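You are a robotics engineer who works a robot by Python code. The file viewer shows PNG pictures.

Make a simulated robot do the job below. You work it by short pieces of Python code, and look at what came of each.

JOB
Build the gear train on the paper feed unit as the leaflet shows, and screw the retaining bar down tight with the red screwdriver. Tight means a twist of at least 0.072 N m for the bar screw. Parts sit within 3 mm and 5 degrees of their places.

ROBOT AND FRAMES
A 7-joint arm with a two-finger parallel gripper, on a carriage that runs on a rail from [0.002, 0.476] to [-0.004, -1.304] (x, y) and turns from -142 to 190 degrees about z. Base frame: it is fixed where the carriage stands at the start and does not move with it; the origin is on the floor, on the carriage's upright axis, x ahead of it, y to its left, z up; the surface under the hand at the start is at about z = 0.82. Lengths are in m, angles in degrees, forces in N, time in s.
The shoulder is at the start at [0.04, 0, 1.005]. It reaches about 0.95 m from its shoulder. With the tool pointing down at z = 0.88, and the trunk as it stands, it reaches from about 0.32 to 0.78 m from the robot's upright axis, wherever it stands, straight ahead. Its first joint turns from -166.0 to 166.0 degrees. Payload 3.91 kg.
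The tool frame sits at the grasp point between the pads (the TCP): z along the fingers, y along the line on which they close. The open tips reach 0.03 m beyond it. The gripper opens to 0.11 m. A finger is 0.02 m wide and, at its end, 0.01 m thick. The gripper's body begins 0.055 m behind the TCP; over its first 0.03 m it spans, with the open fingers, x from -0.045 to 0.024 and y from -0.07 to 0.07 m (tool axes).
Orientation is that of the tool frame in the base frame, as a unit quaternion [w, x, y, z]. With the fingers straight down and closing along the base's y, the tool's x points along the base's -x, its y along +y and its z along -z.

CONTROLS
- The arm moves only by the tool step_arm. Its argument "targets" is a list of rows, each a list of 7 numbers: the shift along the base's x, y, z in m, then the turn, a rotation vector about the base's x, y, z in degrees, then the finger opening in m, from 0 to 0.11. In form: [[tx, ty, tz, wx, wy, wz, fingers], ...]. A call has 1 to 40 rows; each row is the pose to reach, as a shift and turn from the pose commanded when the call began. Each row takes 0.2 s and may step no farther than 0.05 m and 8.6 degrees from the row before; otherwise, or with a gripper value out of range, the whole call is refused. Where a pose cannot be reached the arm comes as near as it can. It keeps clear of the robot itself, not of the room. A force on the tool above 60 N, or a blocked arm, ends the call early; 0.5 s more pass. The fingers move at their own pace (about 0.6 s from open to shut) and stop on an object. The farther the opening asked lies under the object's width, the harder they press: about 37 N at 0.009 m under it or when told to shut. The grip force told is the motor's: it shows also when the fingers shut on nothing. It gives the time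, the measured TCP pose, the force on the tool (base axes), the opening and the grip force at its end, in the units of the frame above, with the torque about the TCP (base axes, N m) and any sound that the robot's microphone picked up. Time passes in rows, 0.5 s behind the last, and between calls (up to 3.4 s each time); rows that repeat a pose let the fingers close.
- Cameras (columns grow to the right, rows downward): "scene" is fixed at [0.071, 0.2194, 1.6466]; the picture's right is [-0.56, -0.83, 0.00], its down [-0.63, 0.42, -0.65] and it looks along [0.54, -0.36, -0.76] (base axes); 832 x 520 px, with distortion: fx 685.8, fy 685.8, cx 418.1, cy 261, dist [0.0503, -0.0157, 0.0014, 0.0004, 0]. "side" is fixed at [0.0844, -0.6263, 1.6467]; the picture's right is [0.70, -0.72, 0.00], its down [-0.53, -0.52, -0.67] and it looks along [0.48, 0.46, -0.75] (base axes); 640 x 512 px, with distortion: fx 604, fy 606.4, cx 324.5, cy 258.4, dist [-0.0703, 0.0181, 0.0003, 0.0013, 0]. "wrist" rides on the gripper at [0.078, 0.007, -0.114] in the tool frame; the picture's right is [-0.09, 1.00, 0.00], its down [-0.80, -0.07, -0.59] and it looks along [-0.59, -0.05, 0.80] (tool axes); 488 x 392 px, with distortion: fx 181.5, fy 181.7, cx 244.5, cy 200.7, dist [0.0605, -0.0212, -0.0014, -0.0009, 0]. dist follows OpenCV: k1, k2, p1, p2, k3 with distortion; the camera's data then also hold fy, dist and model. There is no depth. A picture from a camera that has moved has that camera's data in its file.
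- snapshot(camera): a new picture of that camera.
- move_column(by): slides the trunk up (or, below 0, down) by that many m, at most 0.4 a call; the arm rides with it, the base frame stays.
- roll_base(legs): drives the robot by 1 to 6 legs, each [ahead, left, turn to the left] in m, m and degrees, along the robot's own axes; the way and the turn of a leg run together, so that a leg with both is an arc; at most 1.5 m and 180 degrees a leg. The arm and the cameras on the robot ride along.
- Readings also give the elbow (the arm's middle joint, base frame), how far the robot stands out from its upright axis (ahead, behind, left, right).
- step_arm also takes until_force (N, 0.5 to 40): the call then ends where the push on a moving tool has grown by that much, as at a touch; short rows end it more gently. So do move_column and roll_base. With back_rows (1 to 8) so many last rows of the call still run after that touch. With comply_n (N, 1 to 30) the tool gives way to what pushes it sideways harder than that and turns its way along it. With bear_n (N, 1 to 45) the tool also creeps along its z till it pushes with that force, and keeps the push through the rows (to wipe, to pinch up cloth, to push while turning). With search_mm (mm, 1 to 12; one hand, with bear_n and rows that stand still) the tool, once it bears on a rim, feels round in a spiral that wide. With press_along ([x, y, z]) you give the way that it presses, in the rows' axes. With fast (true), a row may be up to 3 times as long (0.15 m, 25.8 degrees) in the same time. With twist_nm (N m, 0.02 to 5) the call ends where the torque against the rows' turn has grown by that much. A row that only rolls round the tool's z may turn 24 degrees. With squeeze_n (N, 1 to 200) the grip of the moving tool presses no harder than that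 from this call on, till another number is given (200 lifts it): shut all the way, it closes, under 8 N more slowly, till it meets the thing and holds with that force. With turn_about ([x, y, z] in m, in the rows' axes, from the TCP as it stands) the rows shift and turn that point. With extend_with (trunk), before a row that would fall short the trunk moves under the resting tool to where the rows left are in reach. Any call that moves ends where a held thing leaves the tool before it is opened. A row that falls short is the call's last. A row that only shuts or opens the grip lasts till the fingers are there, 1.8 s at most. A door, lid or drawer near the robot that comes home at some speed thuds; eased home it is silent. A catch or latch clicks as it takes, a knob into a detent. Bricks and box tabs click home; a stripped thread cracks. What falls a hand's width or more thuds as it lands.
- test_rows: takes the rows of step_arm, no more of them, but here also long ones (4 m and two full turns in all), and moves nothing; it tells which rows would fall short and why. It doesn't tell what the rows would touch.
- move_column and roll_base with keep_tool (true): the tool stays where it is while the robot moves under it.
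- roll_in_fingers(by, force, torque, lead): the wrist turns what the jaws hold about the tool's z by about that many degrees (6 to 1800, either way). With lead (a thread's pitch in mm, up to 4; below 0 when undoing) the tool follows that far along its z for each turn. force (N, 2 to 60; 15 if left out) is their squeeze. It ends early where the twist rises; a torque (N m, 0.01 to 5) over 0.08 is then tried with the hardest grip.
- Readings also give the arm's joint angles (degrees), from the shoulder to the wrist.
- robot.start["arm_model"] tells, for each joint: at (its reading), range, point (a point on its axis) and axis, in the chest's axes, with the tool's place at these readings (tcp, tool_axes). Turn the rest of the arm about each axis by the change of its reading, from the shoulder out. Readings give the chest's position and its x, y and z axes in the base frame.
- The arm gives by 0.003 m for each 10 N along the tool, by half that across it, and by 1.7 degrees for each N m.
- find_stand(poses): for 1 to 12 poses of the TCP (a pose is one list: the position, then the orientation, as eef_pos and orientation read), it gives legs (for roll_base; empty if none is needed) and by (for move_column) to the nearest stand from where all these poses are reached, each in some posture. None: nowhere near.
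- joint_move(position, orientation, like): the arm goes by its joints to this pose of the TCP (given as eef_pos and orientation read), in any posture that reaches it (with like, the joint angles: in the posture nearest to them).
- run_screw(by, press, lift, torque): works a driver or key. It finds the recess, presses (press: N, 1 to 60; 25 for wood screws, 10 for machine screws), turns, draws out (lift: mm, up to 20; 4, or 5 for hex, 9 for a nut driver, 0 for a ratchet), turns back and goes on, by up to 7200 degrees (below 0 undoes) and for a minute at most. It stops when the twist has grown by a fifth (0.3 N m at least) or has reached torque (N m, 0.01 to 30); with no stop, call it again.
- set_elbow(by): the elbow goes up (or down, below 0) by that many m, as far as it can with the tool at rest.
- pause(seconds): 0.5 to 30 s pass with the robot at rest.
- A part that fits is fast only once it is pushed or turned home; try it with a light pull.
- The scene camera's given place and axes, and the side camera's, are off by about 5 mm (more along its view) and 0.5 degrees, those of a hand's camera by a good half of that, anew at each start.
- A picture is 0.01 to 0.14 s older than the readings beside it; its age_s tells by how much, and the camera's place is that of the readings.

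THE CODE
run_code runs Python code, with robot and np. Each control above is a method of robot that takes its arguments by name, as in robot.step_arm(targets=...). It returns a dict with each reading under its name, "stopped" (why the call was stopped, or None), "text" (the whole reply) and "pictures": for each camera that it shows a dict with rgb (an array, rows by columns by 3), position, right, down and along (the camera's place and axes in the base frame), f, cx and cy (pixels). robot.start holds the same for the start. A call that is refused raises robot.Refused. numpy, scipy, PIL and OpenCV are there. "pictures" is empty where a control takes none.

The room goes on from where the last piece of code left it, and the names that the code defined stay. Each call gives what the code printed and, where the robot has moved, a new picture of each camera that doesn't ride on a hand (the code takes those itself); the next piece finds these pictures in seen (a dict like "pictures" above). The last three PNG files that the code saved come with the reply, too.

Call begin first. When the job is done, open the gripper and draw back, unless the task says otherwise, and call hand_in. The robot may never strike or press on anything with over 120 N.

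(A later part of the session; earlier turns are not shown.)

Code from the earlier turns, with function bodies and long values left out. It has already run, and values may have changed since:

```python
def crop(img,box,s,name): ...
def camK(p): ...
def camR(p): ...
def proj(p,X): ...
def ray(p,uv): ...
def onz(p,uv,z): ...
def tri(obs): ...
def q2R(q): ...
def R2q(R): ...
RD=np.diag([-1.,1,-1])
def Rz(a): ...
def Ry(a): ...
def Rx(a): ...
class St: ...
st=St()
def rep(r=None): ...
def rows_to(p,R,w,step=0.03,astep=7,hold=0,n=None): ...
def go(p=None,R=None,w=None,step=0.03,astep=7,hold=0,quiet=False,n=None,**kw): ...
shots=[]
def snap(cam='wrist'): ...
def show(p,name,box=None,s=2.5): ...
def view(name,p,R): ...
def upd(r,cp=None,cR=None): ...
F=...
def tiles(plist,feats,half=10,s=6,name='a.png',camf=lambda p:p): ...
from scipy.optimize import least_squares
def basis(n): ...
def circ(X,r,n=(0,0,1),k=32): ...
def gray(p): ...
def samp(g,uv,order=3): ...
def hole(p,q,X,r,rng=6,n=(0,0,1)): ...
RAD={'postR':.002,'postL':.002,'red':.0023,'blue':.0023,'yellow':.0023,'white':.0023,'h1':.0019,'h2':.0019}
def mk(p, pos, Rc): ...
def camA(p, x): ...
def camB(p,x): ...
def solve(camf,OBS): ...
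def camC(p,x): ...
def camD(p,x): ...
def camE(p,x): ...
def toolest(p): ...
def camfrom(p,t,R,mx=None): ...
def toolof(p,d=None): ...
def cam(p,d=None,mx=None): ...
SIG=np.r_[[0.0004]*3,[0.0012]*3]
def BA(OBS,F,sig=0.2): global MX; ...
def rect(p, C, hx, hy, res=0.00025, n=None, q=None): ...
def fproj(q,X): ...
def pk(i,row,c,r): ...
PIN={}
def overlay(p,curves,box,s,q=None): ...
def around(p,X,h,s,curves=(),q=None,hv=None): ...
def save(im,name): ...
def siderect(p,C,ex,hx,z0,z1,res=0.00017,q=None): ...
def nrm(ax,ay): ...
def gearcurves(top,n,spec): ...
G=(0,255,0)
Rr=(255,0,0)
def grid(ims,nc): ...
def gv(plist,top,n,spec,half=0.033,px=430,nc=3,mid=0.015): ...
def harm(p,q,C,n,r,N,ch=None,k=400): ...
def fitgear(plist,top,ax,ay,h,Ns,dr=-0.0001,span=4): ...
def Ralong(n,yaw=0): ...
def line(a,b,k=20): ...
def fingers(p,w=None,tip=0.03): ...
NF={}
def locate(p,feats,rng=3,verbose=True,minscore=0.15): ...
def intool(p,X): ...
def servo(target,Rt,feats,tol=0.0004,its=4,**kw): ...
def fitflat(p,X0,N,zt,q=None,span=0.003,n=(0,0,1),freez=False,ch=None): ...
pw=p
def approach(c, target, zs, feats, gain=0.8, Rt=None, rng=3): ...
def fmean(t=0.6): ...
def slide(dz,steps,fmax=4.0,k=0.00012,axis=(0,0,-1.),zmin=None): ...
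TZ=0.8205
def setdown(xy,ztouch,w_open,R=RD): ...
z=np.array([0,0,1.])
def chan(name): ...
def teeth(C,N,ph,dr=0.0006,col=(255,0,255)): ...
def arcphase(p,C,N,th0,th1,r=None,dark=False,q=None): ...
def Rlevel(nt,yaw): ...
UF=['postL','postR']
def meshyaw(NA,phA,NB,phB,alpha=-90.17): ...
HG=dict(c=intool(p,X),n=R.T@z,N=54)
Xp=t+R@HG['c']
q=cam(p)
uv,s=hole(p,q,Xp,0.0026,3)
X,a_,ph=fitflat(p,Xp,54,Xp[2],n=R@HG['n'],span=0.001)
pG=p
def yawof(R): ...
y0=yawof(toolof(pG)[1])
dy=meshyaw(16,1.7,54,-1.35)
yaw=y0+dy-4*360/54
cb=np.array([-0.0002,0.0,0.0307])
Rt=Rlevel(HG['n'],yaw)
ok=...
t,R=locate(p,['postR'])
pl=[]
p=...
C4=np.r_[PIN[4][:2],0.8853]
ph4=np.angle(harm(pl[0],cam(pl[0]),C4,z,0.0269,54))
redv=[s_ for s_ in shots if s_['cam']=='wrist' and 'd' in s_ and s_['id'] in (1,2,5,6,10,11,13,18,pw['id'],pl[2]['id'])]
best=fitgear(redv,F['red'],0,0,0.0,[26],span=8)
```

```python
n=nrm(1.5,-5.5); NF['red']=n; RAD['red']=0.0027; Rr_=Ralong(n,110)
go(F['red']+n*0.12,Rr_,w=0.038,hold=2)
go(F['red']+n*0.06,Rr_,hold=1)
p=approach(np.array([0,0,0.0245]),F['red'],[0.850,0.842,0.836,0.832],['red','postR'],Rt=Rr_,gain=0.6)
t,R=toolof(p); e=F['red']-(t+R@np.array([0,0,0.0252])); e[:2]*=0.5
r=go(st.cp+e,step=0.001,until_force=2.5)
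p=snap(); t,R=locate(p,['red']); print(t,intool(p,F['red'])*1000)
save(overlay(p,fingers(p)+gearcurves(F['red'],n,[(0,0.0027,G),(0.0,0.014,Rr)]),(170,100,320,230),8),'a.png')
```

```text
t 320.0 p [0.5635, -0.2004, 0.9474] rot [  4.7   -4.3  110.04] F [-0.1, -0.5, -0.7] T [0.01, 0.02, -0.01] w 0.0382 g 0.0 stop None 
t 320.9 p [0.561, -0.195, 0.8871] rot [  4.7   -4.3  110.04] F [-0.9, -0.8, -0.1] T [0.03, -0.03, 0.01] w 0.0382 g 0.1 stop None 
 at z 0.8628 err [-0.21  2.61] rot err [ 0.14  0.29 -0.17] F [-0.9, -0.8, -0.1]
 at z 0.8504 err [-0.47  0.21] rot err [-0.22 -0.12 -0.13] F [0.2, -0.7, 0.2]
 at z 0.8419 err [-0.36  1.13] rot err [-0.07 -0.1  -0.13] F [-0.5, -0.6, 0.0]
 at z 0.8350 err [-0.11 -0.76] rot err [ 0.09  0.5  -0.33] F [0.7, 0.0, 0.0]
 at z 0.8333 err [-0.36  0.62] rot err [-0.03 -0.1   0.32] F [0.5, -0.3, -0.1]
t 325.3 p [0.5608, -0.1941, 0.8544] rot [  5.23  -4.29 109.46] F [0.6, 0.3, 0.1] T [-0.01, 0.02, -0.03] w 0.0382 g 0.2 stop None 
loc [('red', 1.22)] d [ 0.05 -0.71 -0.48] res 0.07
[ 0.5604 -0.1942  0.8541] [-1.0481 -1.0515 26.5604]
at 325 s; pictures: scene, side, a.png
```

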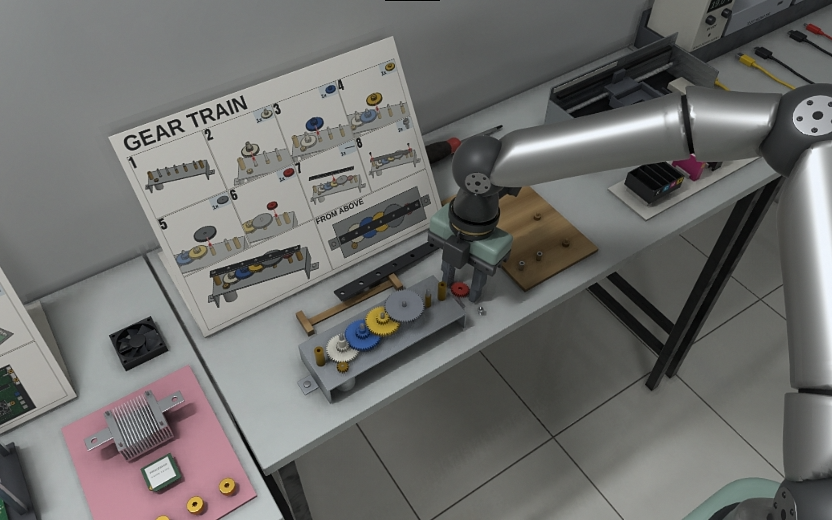

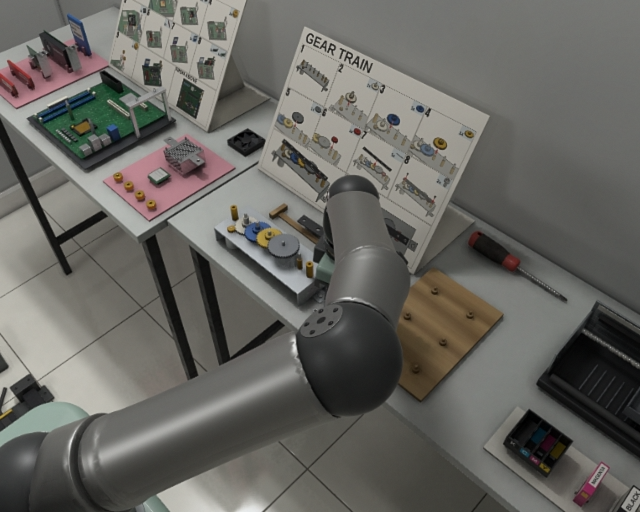

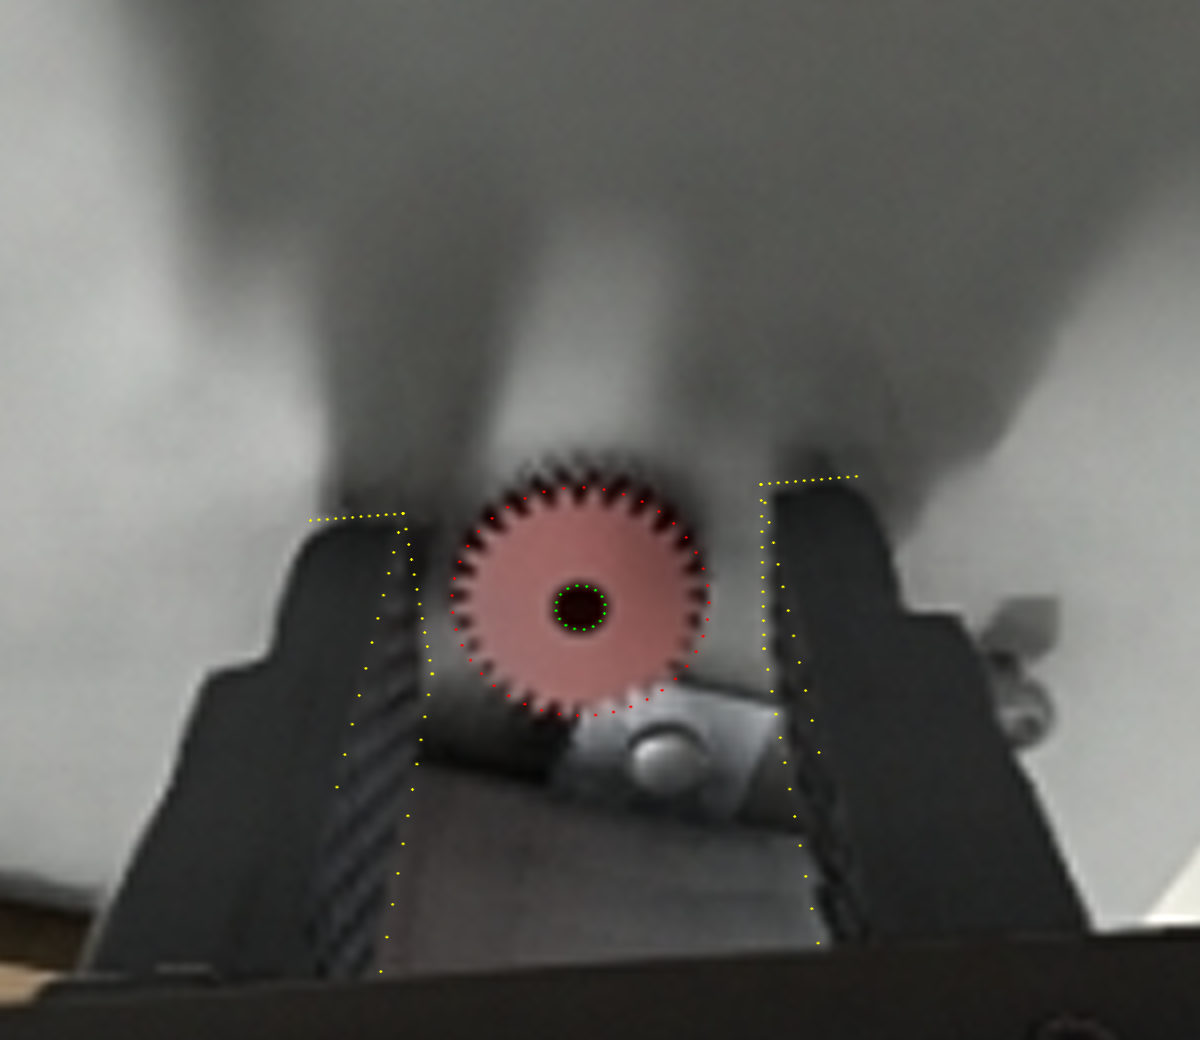

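```python
go(st.cp+R@np.array([-0.0005,-0.0005,0.0017]),step=0.001,until_force=2.5)
go(w=0.0,hold=3,squeeze_n=15)
p=snap(); save(overlay(p,fingers(p),(170,100,320,230),6),'b.png')
go(st.cp+[0,0,0.02],step=0.005)
R9=Rz(90)@RD
go([0.596,-0.232,0.885],R9)
setdown([0.596,-0.232],TZ+0.031,0.036,R9)
p=snap(); t,R=locate(p,['postR']); print(t); q=cam(p)
uv,s=hole(p,q,[t[0],t[1],TZ+0.006],0.0027,5); F['red']=onz(q,uv,TZ+0.006)[0]; NF['red']=z; print('hole',F['red'],s,intool(p,F['red'])*1000)
save(overlay(p,fingers(p)+gearcurves(F['red'],z,[(0,0.0027,G),(0.0,0.014,Rr)]),(170,100,320,230),8),'a.png')
```

```text
t 326.1 p [0.5607, -0.1919, 0.8523] rot [  5.23  -4.29 109.46] F [-0.6, 0.4, -0.7] T [-0.01, -0.02, 0.01] w 0.0382 g 0.0 stop None 
t 327.9 p [0.5607, -0.1919, 0.8524] rot [  5.23  -4.29 109.46] F [0.8, -0.3, 0.0] T [0.02, 0.04, 0.0] w 0.0239 g 13.6 stop None 
t 329.0 p [0.5613, -0.1921, 0.8702] rot [  5.23  -4.29 109.46] F [0.1, -0.1, 0.3] T [-0.02, 0.02, -0.04] w 0.0239 g 13.7 stop None 
t 330.1 p [0.5979, -0.2304, 0.8836] rot [-0.25 -0.13 90.16] F [-0.3, -0.9, -0.4] T [0.0, -0.02, 0.01] w 0.0239 g 13.1 stop None 
t 333.8 p [0.5966, -0.2316, 0.8503] rot [-0.25 -0.13 90.32] F [-0.2, 0.9, 0.7] T [-0.01, -0.01, 0.0] w 0.0239 g 13.6 stop stopped in row 10: the force on the tool changed by as much as was asked; the commanded pose now lies on the row's line, as far along as the tool got 
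t 334.8 p [0.5961, -0.2303, 0.8518] rot [-0.25 -0.13 90.32] F [-0.5, -0.1, -0.9] T [0.02, 0.0, 0.01] w 0.0359 g 0.0 stop None 
no features
[ 0.5963 -0.2301  0.8512]
hole [ 0.5968 -0.2313  0.8265] 0.9287317978429463 [ 1.1969 -0.4166 24.6723]
at 335 s; pictures: scene, side, b.png, a.png
```

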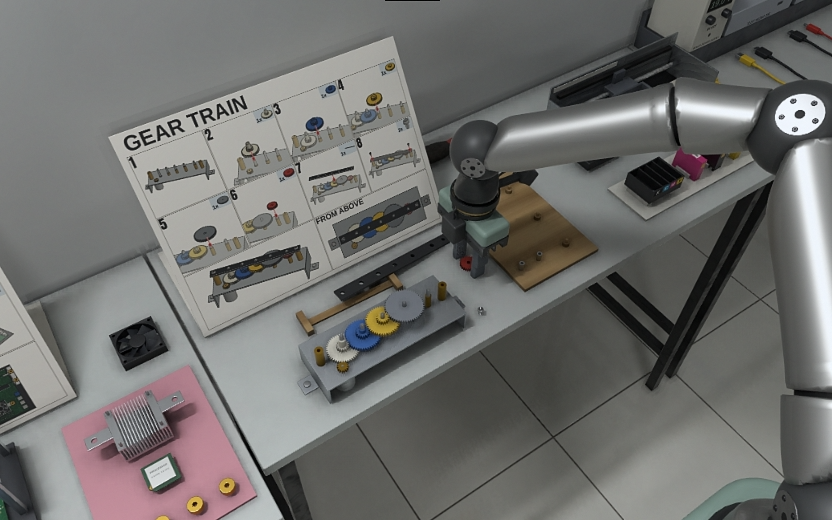

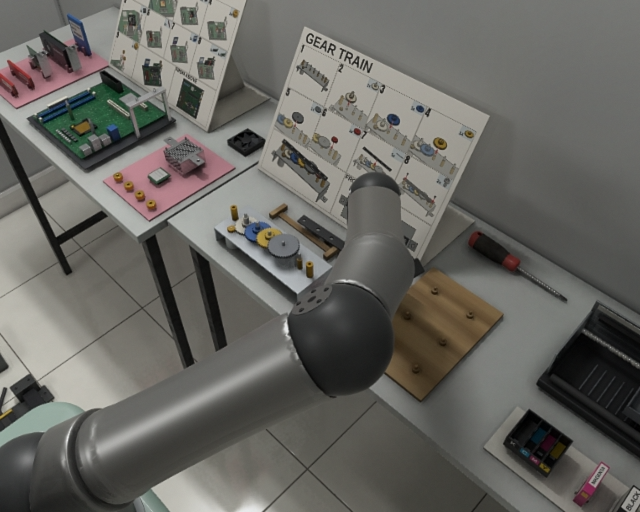

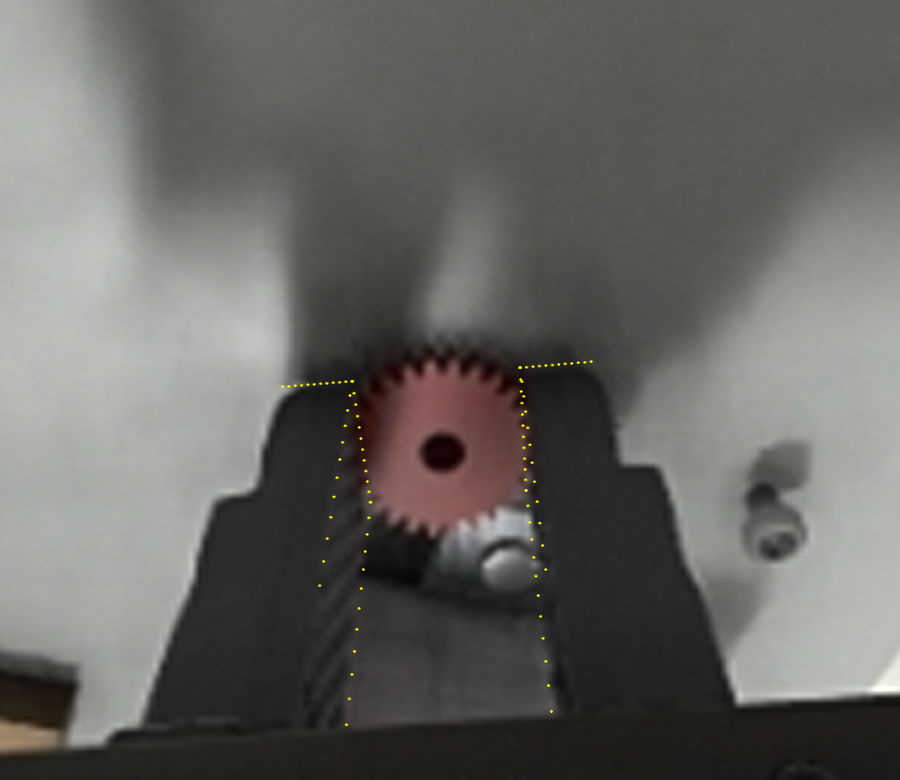

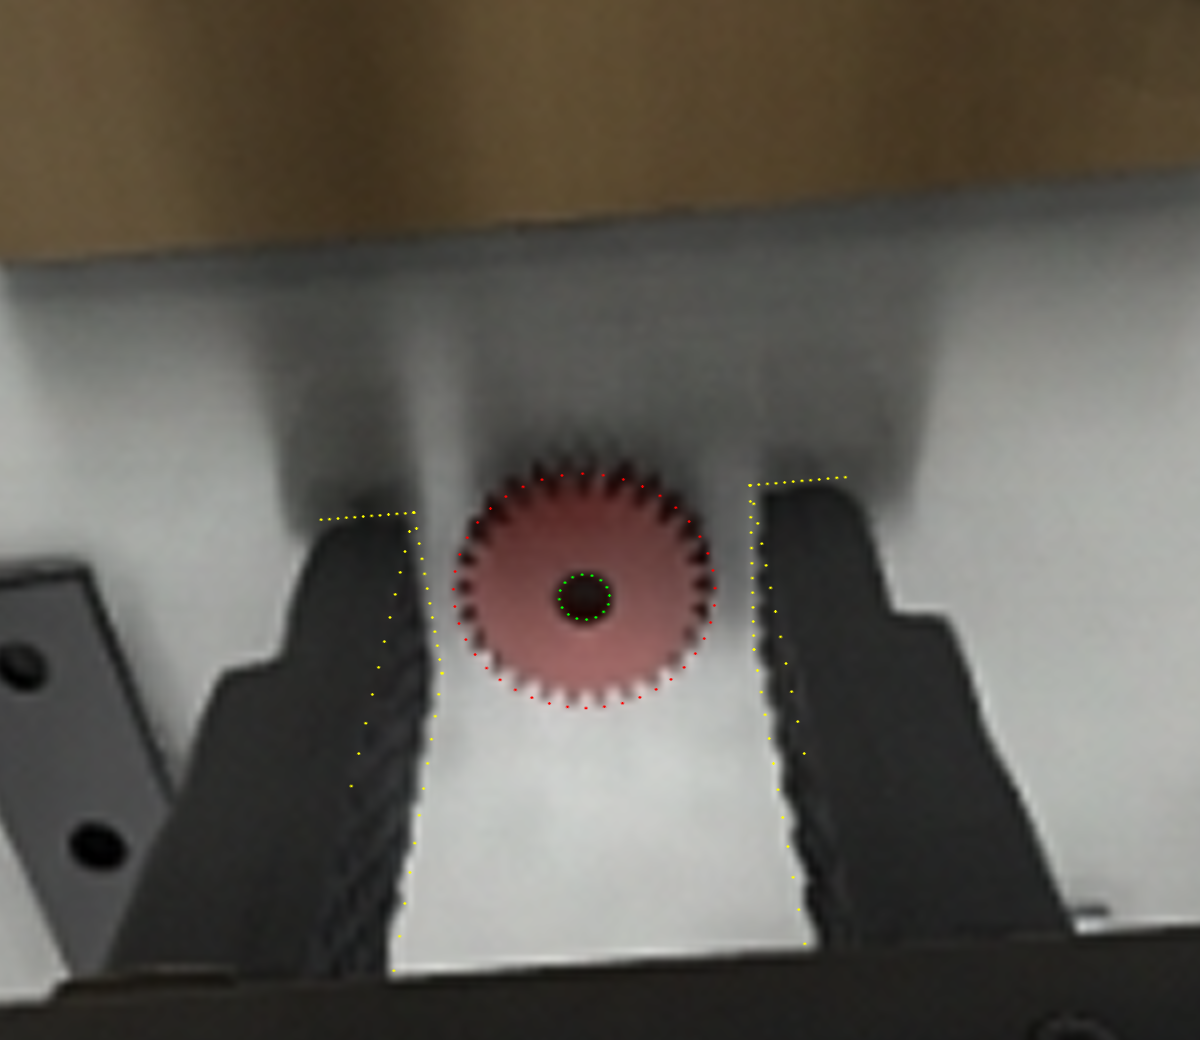

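```python
go(w=0.0,hold=3,squeeze_n=15)
p=snap(); t,R=toolof(p); q=cam(p)
uv,s=hole(p,q,F['red'],0.0027,4); X=onz(q,uv,TZ+0.006)[0]; print(intool(p,X)*1000,s)
HG=dict(c=intool(p,X),n=R.T@z,N=26); print(HG, arcphase(p,X,26,50,130,dark=True), np.angle(harm(p,q,X,z,0.0129,26)), yawof(R))
pr0=(arcphase(p,X,26,50,130,dark=True)[1],yawof(R))
go(st.cp+[0,0,0.03],step=0.01,quiet=True); go([0.59,-0.21,0.96],quiet=True); go([0.5447,-0.1196,0.955],R9)
p=snap(); t,R=locate(p,['postR']); print(t)
Xp=t+R@HG['c']; X,a_,ph=fitflat(p,Xp,26,Xp[2],n=R@HG['n'],span=0.001); print('inhand',intool(p,X)*1000,HG['c']*1000,a_,ph)
ph4=arcphase(pl[0],C4,54,-120,-60)[1]; print(ph4,arcphase(p,C4,54,-60,-20),arcphase(p,C4,54,200,240))
phr=pr0[0]-26*np.radians(yawof(R)-pr0[1]); print(phr)
save(overlay(p,[teeth(Xp,26,phr,0.001),(circ(Xp,0.0027),G),teeth(C4,54,ph4,0.001,(0,255,255))],(195,115,295,215),12),'a.png'); pR=p
```

```text
t 336.6 p [0.5962, -0.2302, 0.8518] rot [-0.25 -0.13 90.32] F [0.2, -0.1, -0.4] T [-0.02, 0.01, 0.0] w 0.0239 g 13.3 stop None 
[ 1.2999  0.091  24.67  ] 0.8890033907887068
{'c': array([0.0013, 0.0001, 0.0247]), 'n': array([ 0.0013, -0.0049, -1.    ]), 'N': 26} (np.float64(15.6), np.float64(1.692857132345585)) 1.7769809808631951 90.26064664893944
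t 340.1 p [0.5432, -0.1193, 0.9552] rot [ 0.13  0.   89.68] F [0.3, -0.2, -1.0] T [-0.01, 0.02, 0.0] w 0.0239 g 12.4 stop None 
no features
[ 0.539  -0.1229  0.954 ]
inhand [ 1.6219 -0.7795 24.6661] [ 1.2999  0.091  24.67  ] 0.02302838134827018 3.12882706499982
-1.5492205972029316 (np.float64(0.4), np.float64(1.0802335726103565)) (np.float64(0.7), np.float64(0.9731815412301572))
1.967199904609401
at 340 s; pictures: scene, side, a.png
```

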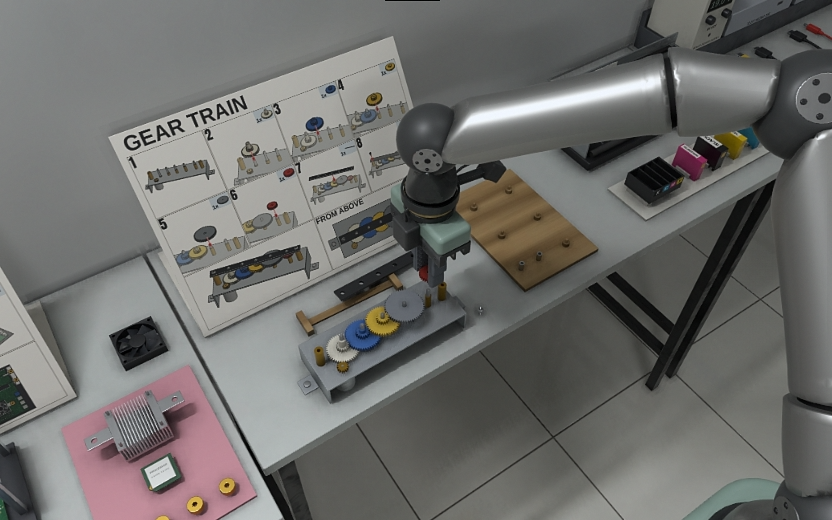

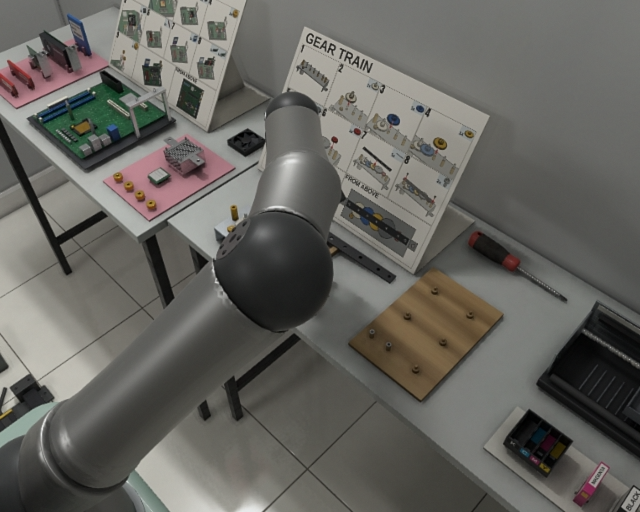

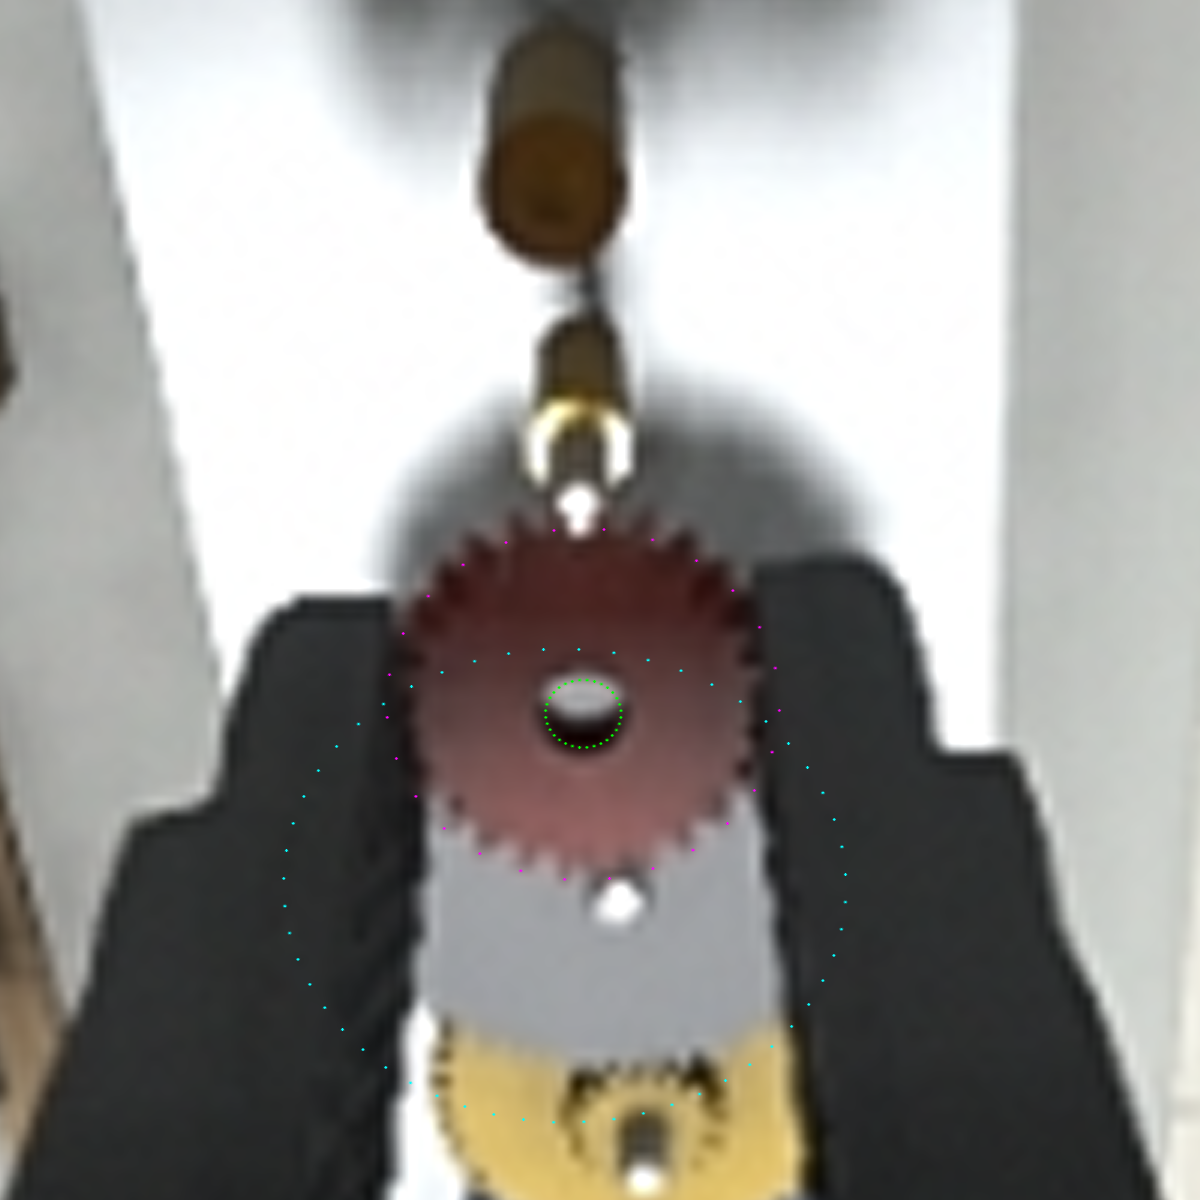

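```python
BRIGHT=set()
def spot(p,q,X,r,rng=3):
    pp={'g':255-p['rgb'].astype(float).min(2)}
    return hole(pp,q,X,r,rng)
def locate(p,feats,rng=3,verbose=True,minscore=0.2):
    p['d']=np.zeros(6); ob=[]
    for it in range(2):
        q=cam(p); ob=[]
        for n_ in feats:
            uv0=fproj(q,F[n_])[0]
            if not(6<uv0[0]<482 and 6<uv0[1]<386): continue
            uv,s=(spot(p,q,F[n_],RAD[n_],rng if it==0 else 1.5) if n_ in BRIGHT else hole(p,q,F[n_],RAD[n_],rng if it==0 else 1.5,NF.get(n_,(0,0,1))))
            if s>minscore and np.linalg.norm(uv-uv0)<rng+0.5: ob.append((n_,uv,s))
        if not ob: p['d']=np.zeros(6); print('no features'); return toolof(p)
        def res(d): return np.r_[(fproj(cam(p,d),[F[o[0]] for o in ob])-np.array([o[1] for o in ob])).ravel()/0.12,d/SIG]
        o=least_squares(res,p['d'],x_scale=0.001); p['d']=o.x
    rs=abs(o.fun[:-6]).max()*0.12
    if verbose or rs>0.4 or abs(p['d'][:3]).max()>0.0016: print('loc',[(o_[0],round(float(o_[2]),2)) for o_ in ob],'d',np.round(p['d'][:3]*1000,2),'res',np.round(rs,2))
    return toolof(p)
for k in PIN: F['p%d'%k]=PIN[k].copy(); RAD['p%d'%k]=0.0017; BRIGHT.add('p%d'%k)
t,R=locate(pR,['p4']); print(t)
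dy=meshyaw(54,ph4,26,phr); yaw=yawof(R)+dy; print(dy,yaw)
cb=np.array([0.0013,0.0001,0.0307]); Rt=Rlevel(HG['n'],yaw)
go(np.r_[PIN[5][:2],0.913]-Rt@cb,Rt,quiet=True)
p=snap(); locate(p,['p4','postR']); save(overlay(p,[F['p4'][None],F['p3'][None],F['postR'][None]],(195,115,295,215),12),'a.png')
```

```text
loc [('p4', 1.38)] d [ 0.68 -0.52 -0.31] res 0.08
[ 0.5444 -0.1194  0.9552]
-6.525059606223407 83.17883189396481
loc [('p4', 1.47)] d [-0.06  0.19  0.12] res 0.02
at 341 s; pictures: scene, side, a.png
```

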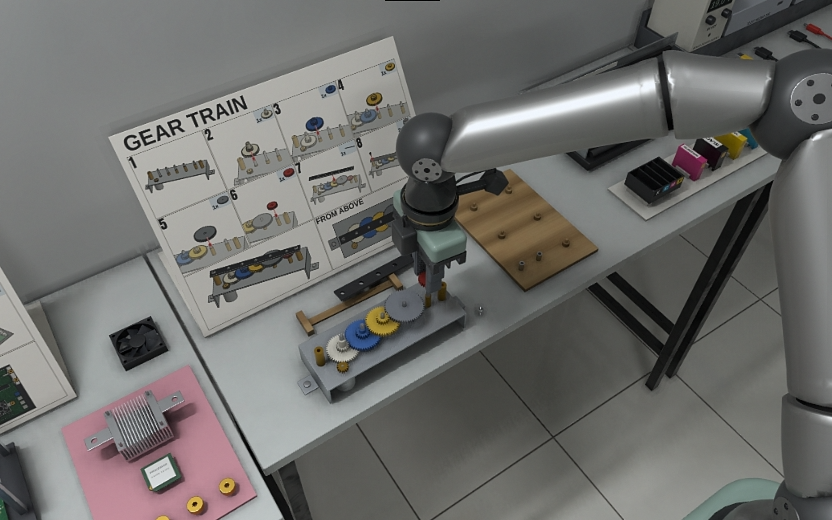

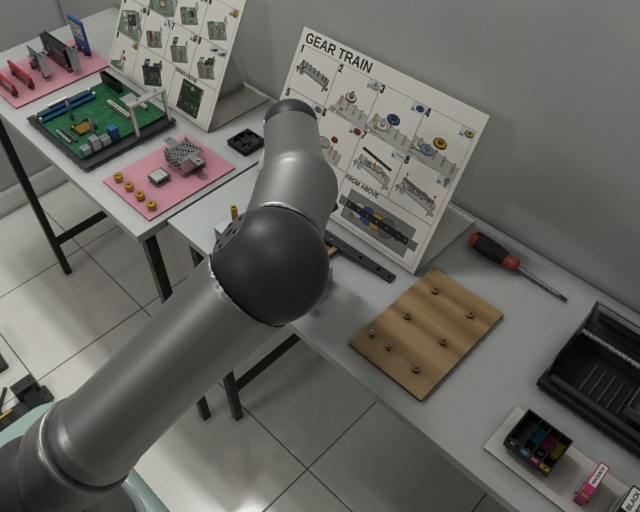

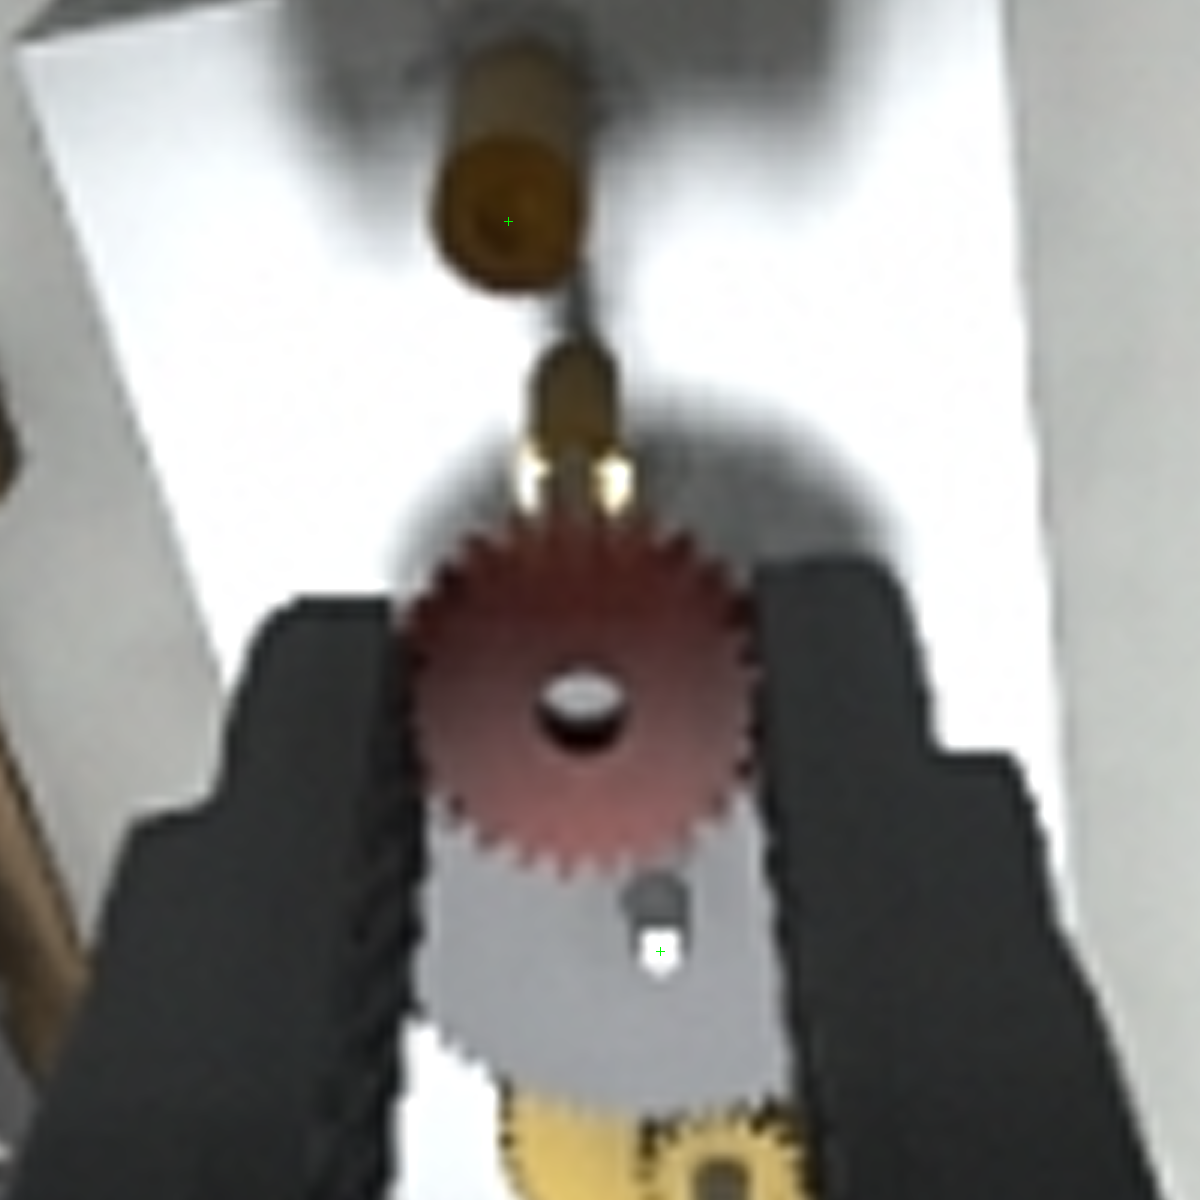

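```python
p=approach(cb,PIN[5],[0.908,0.904,0.901,0.8985,0.8965,0.895],['p4'],Rt=Rt,gain=0.6)
ok=slide(0.001,7)
if ok: ok=slide(0.001,12,fmax=2.5)
p=snap(); t,R=locate(p,['p4']); print(t+R@cb)
save(overlay(p,[],(140,60,360,230),5.5),'a.png')
```

```text
at z 0.9125 err [ 1.01 -1.27] rot err [ 0.05  0.17 -0.18] F [-0.3, 0.3, -0.5]
 at z 0.9084 err [-0.34  0.49] rot err [ 0.02 -0.02  0.36] F [-0.4, -0.6, -0.9]
 at z 0.9043 err [0.52 0.49] rot err [ 0.04 -0.02 -0.09] F [-0.1, 0.0, -0.8]
 at z 0.9020 err [0.47 0.35] rot err [-0.03 -0.02 -0.27] F [0.3, 0.5, -0.1]
 at z 0.8986 err [0.04 0.06] rot err [0.07 0.02 0.33] F [-0.1, -0.2, 0.8]
 at z 0.8955 err [ 1.16 -0.97] rot err [ 0.01 -0.01  0.38] F [-0.7, -0.1, -0.6]
 at z 0.8958 err [-0.   -0.09] rot err [ 0.02  0.04 -0.2 ] F [-0.3, -0.1, 0.2]
  z 0.9267 cz 0.9253 F [-0.1  0.4 -0.2] T [0.0, 0.01, 0.0]
  z 0.9257 cz 0.9243 F [ 0.2 -0.7  1.5] T [-0.02, -0.02, -0.01]
  z 0.9246 cz 0.9233 F [ 0.5 -0.1  1. ] T [0.01, -0.01, 0.02]
  z 0.9226 cz 0.9223 F [-0.5  0.1  2.1] T [0.0, 0.01, -0.02]
  z 0.9231 cz 0.9213 F [-0.5  0.3  1.2] T [0.04, 0.05, 0.03]
  z 0.9216 cz 0.9203 F [-0.6 -0.8  0.7] T [-0.01, 0.05, 0.01]
  z 0.9210 cz 0.9193 F [-1.9 -1.3  0.6] T [-0.03, 0.07, -0.03]
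  z 0.9184 cz 0.9183 F [-1.9 -0.6  0.9]
  z 0.9184 cz 0.9183 F [-2.3  0.2  0.7] T [0.01, 0.08, -0.02]
  z 0.9179 cz 0.9173 F [-5.  -1.2  1.3] T [-0.03, 0.11, 0.0]
  z 0.9183 cz 0.9163 F [-0.1  0.1 -0.6] T [0.0, 0.03, 0.0]
  z 0.9163 cz 0.9153 F [0.7 2.  1.1] T [0.06, 0.02, -0.02]
  z 0.9163 cz 0.9143 F [0.5 0.3 0. ] T [0.03, 0.02, 0.03]
  z 0.9157 cz 0.9133 F [1.5 1.6 0.2] T [0.08, -0.03, 0.02]
  z 0.9134 cz 0.9123 F [-0.8  0.5 -0.4] T [0.02, -0.01, -0.01]
  z 0.9137 cz 0.9113 F [-0.6 -1.1  0.9] T [0.01, 0.04, 0.0]
  z 0.9107 cz 0.9103 F [-0.4 -0.8 -0.1] T [0.02, -0.01, 0.0]
  z 0.9107 cz 0.9093 F [1.7 1.4 0.1] T [0.05, -0.03, 0.05]
  z 0.9094 cz 0.9083 F [-0.1 -0.5  1.4] T [0.0, 0.0, 0.01]
  z 0.9094 cz 0.9073 F [ 0.4 -0.5  6.1] T [-0.01, -0.01, -0.02]
loc [('p4', 1.56)] d [-0.01 -0.03 -0.03] res 0.0
[ 0.5442 -0.1201  0.8784]
at 366 s; pictures: scene, side, a.png
```

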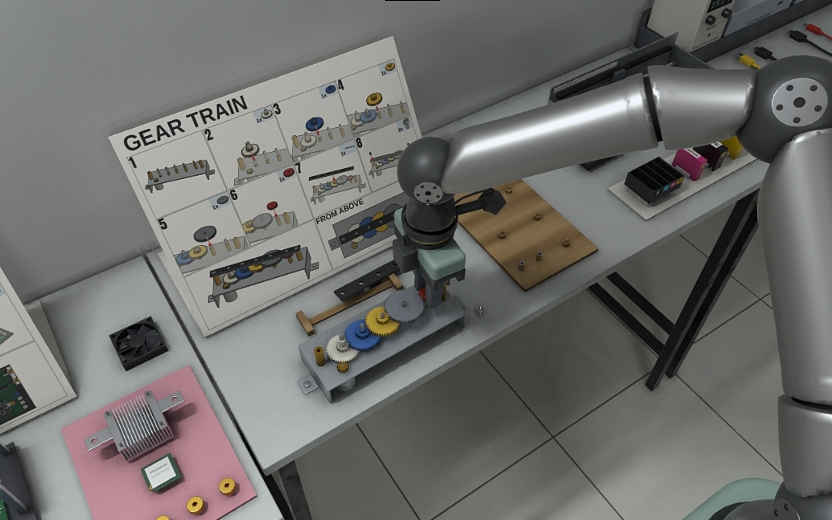

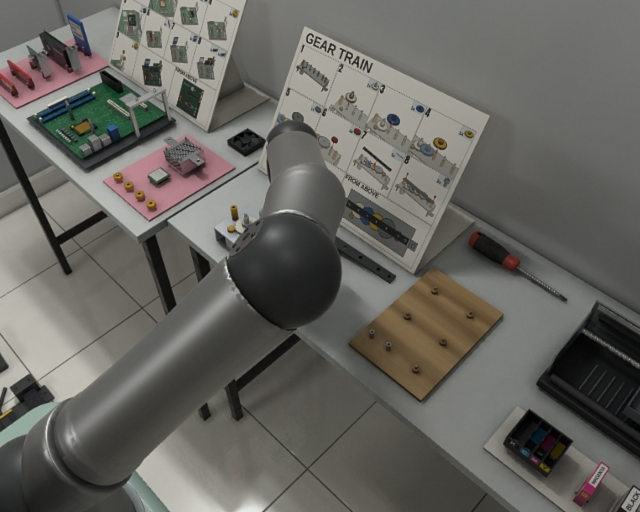

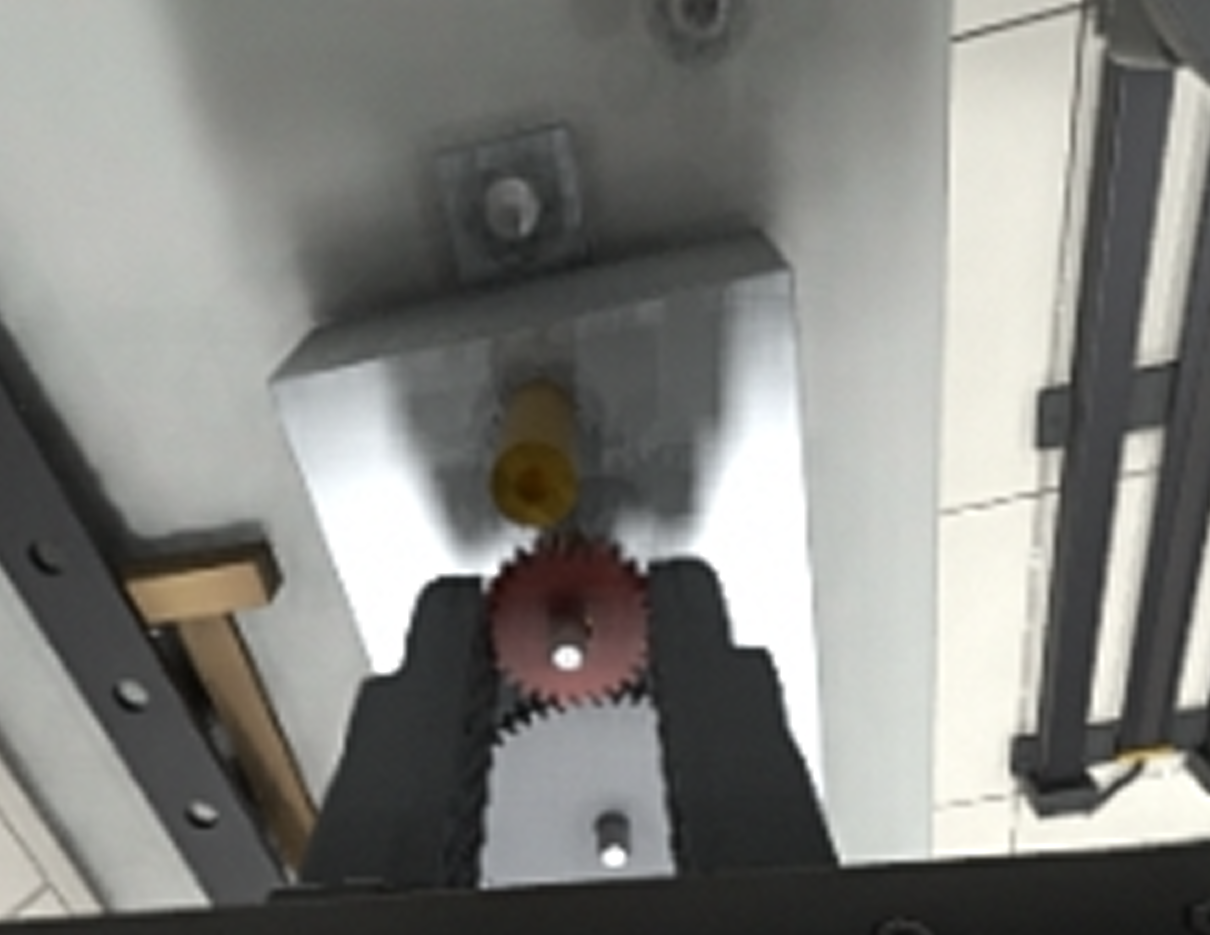

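```python
go(st.cp+[0,0,0.0015],quiet=True)
go(w=0.034,hold=2)
go(st.cp+[0,0,0.045],step=0.015,quiet=True)
go([0.515,-0.09,0.93],Ry(-45)@RD,w=0.11,quiet=True); p=snap(); locate(p,UF)
im1=siderect(p,[0.545,-0.05],[0,-1,0],0.11,0.84,0.9,0.00017)
go([0.595,-0.09,0.945],RD,quiet=True); p=snap(); locate(p,UF)
im2=rect(p,[0.545,-0.05,0.8853],0.035,0.11,0.00017)
save(grid([im1,im2],1),'a.png')
bl=[]
for P_,R_ in [([0.66,-0.13,0.94],RD),([0.675,-0.06,0.93],RD),([0.66,-0.19,0.93],RD),([0.64,-0.10,0.945],Rz(80)@RD),([0.62,-0.12,0.945],Rz(-80)@RD)]:
    go(P_,R_,quiet=True); p=snap(); locate(p,['postR','h1'] if R_ is RD else ['postR']); bl.append(p)
save(np.vstack([rect(s_,[0.65,-0.13,0.83],0.03,0.125,0.0002) for s_ in bl[:4]]),'b.png')
```

```text
t 367.9 p [0.5441, -0.1185, 0.9103] rot [-0.38  0.   83.35] F [-1.1, 0.3, -1.1] T [0.05, 0.01, 0.01] w 0.0339 g 0.0 stop None 
loc [('postL', 0.37), ('postR', 0.37)] d [-0.76  0.49  0.39] res 0.07
loc [('postL', 1.22), ('postR', 0.6)] d [-0.51  0.47 -0.59] res 0.06
loc [('h1', 0.59)] d [ 0.03 -0.26  0.2 ] res 0.02
no features
no features
loc [('postR', 0.76)] d [ 0.05  0.03 -0.02] res 0.0
no features
at 385 s; pictures: scene, side, a.png, b.png
```

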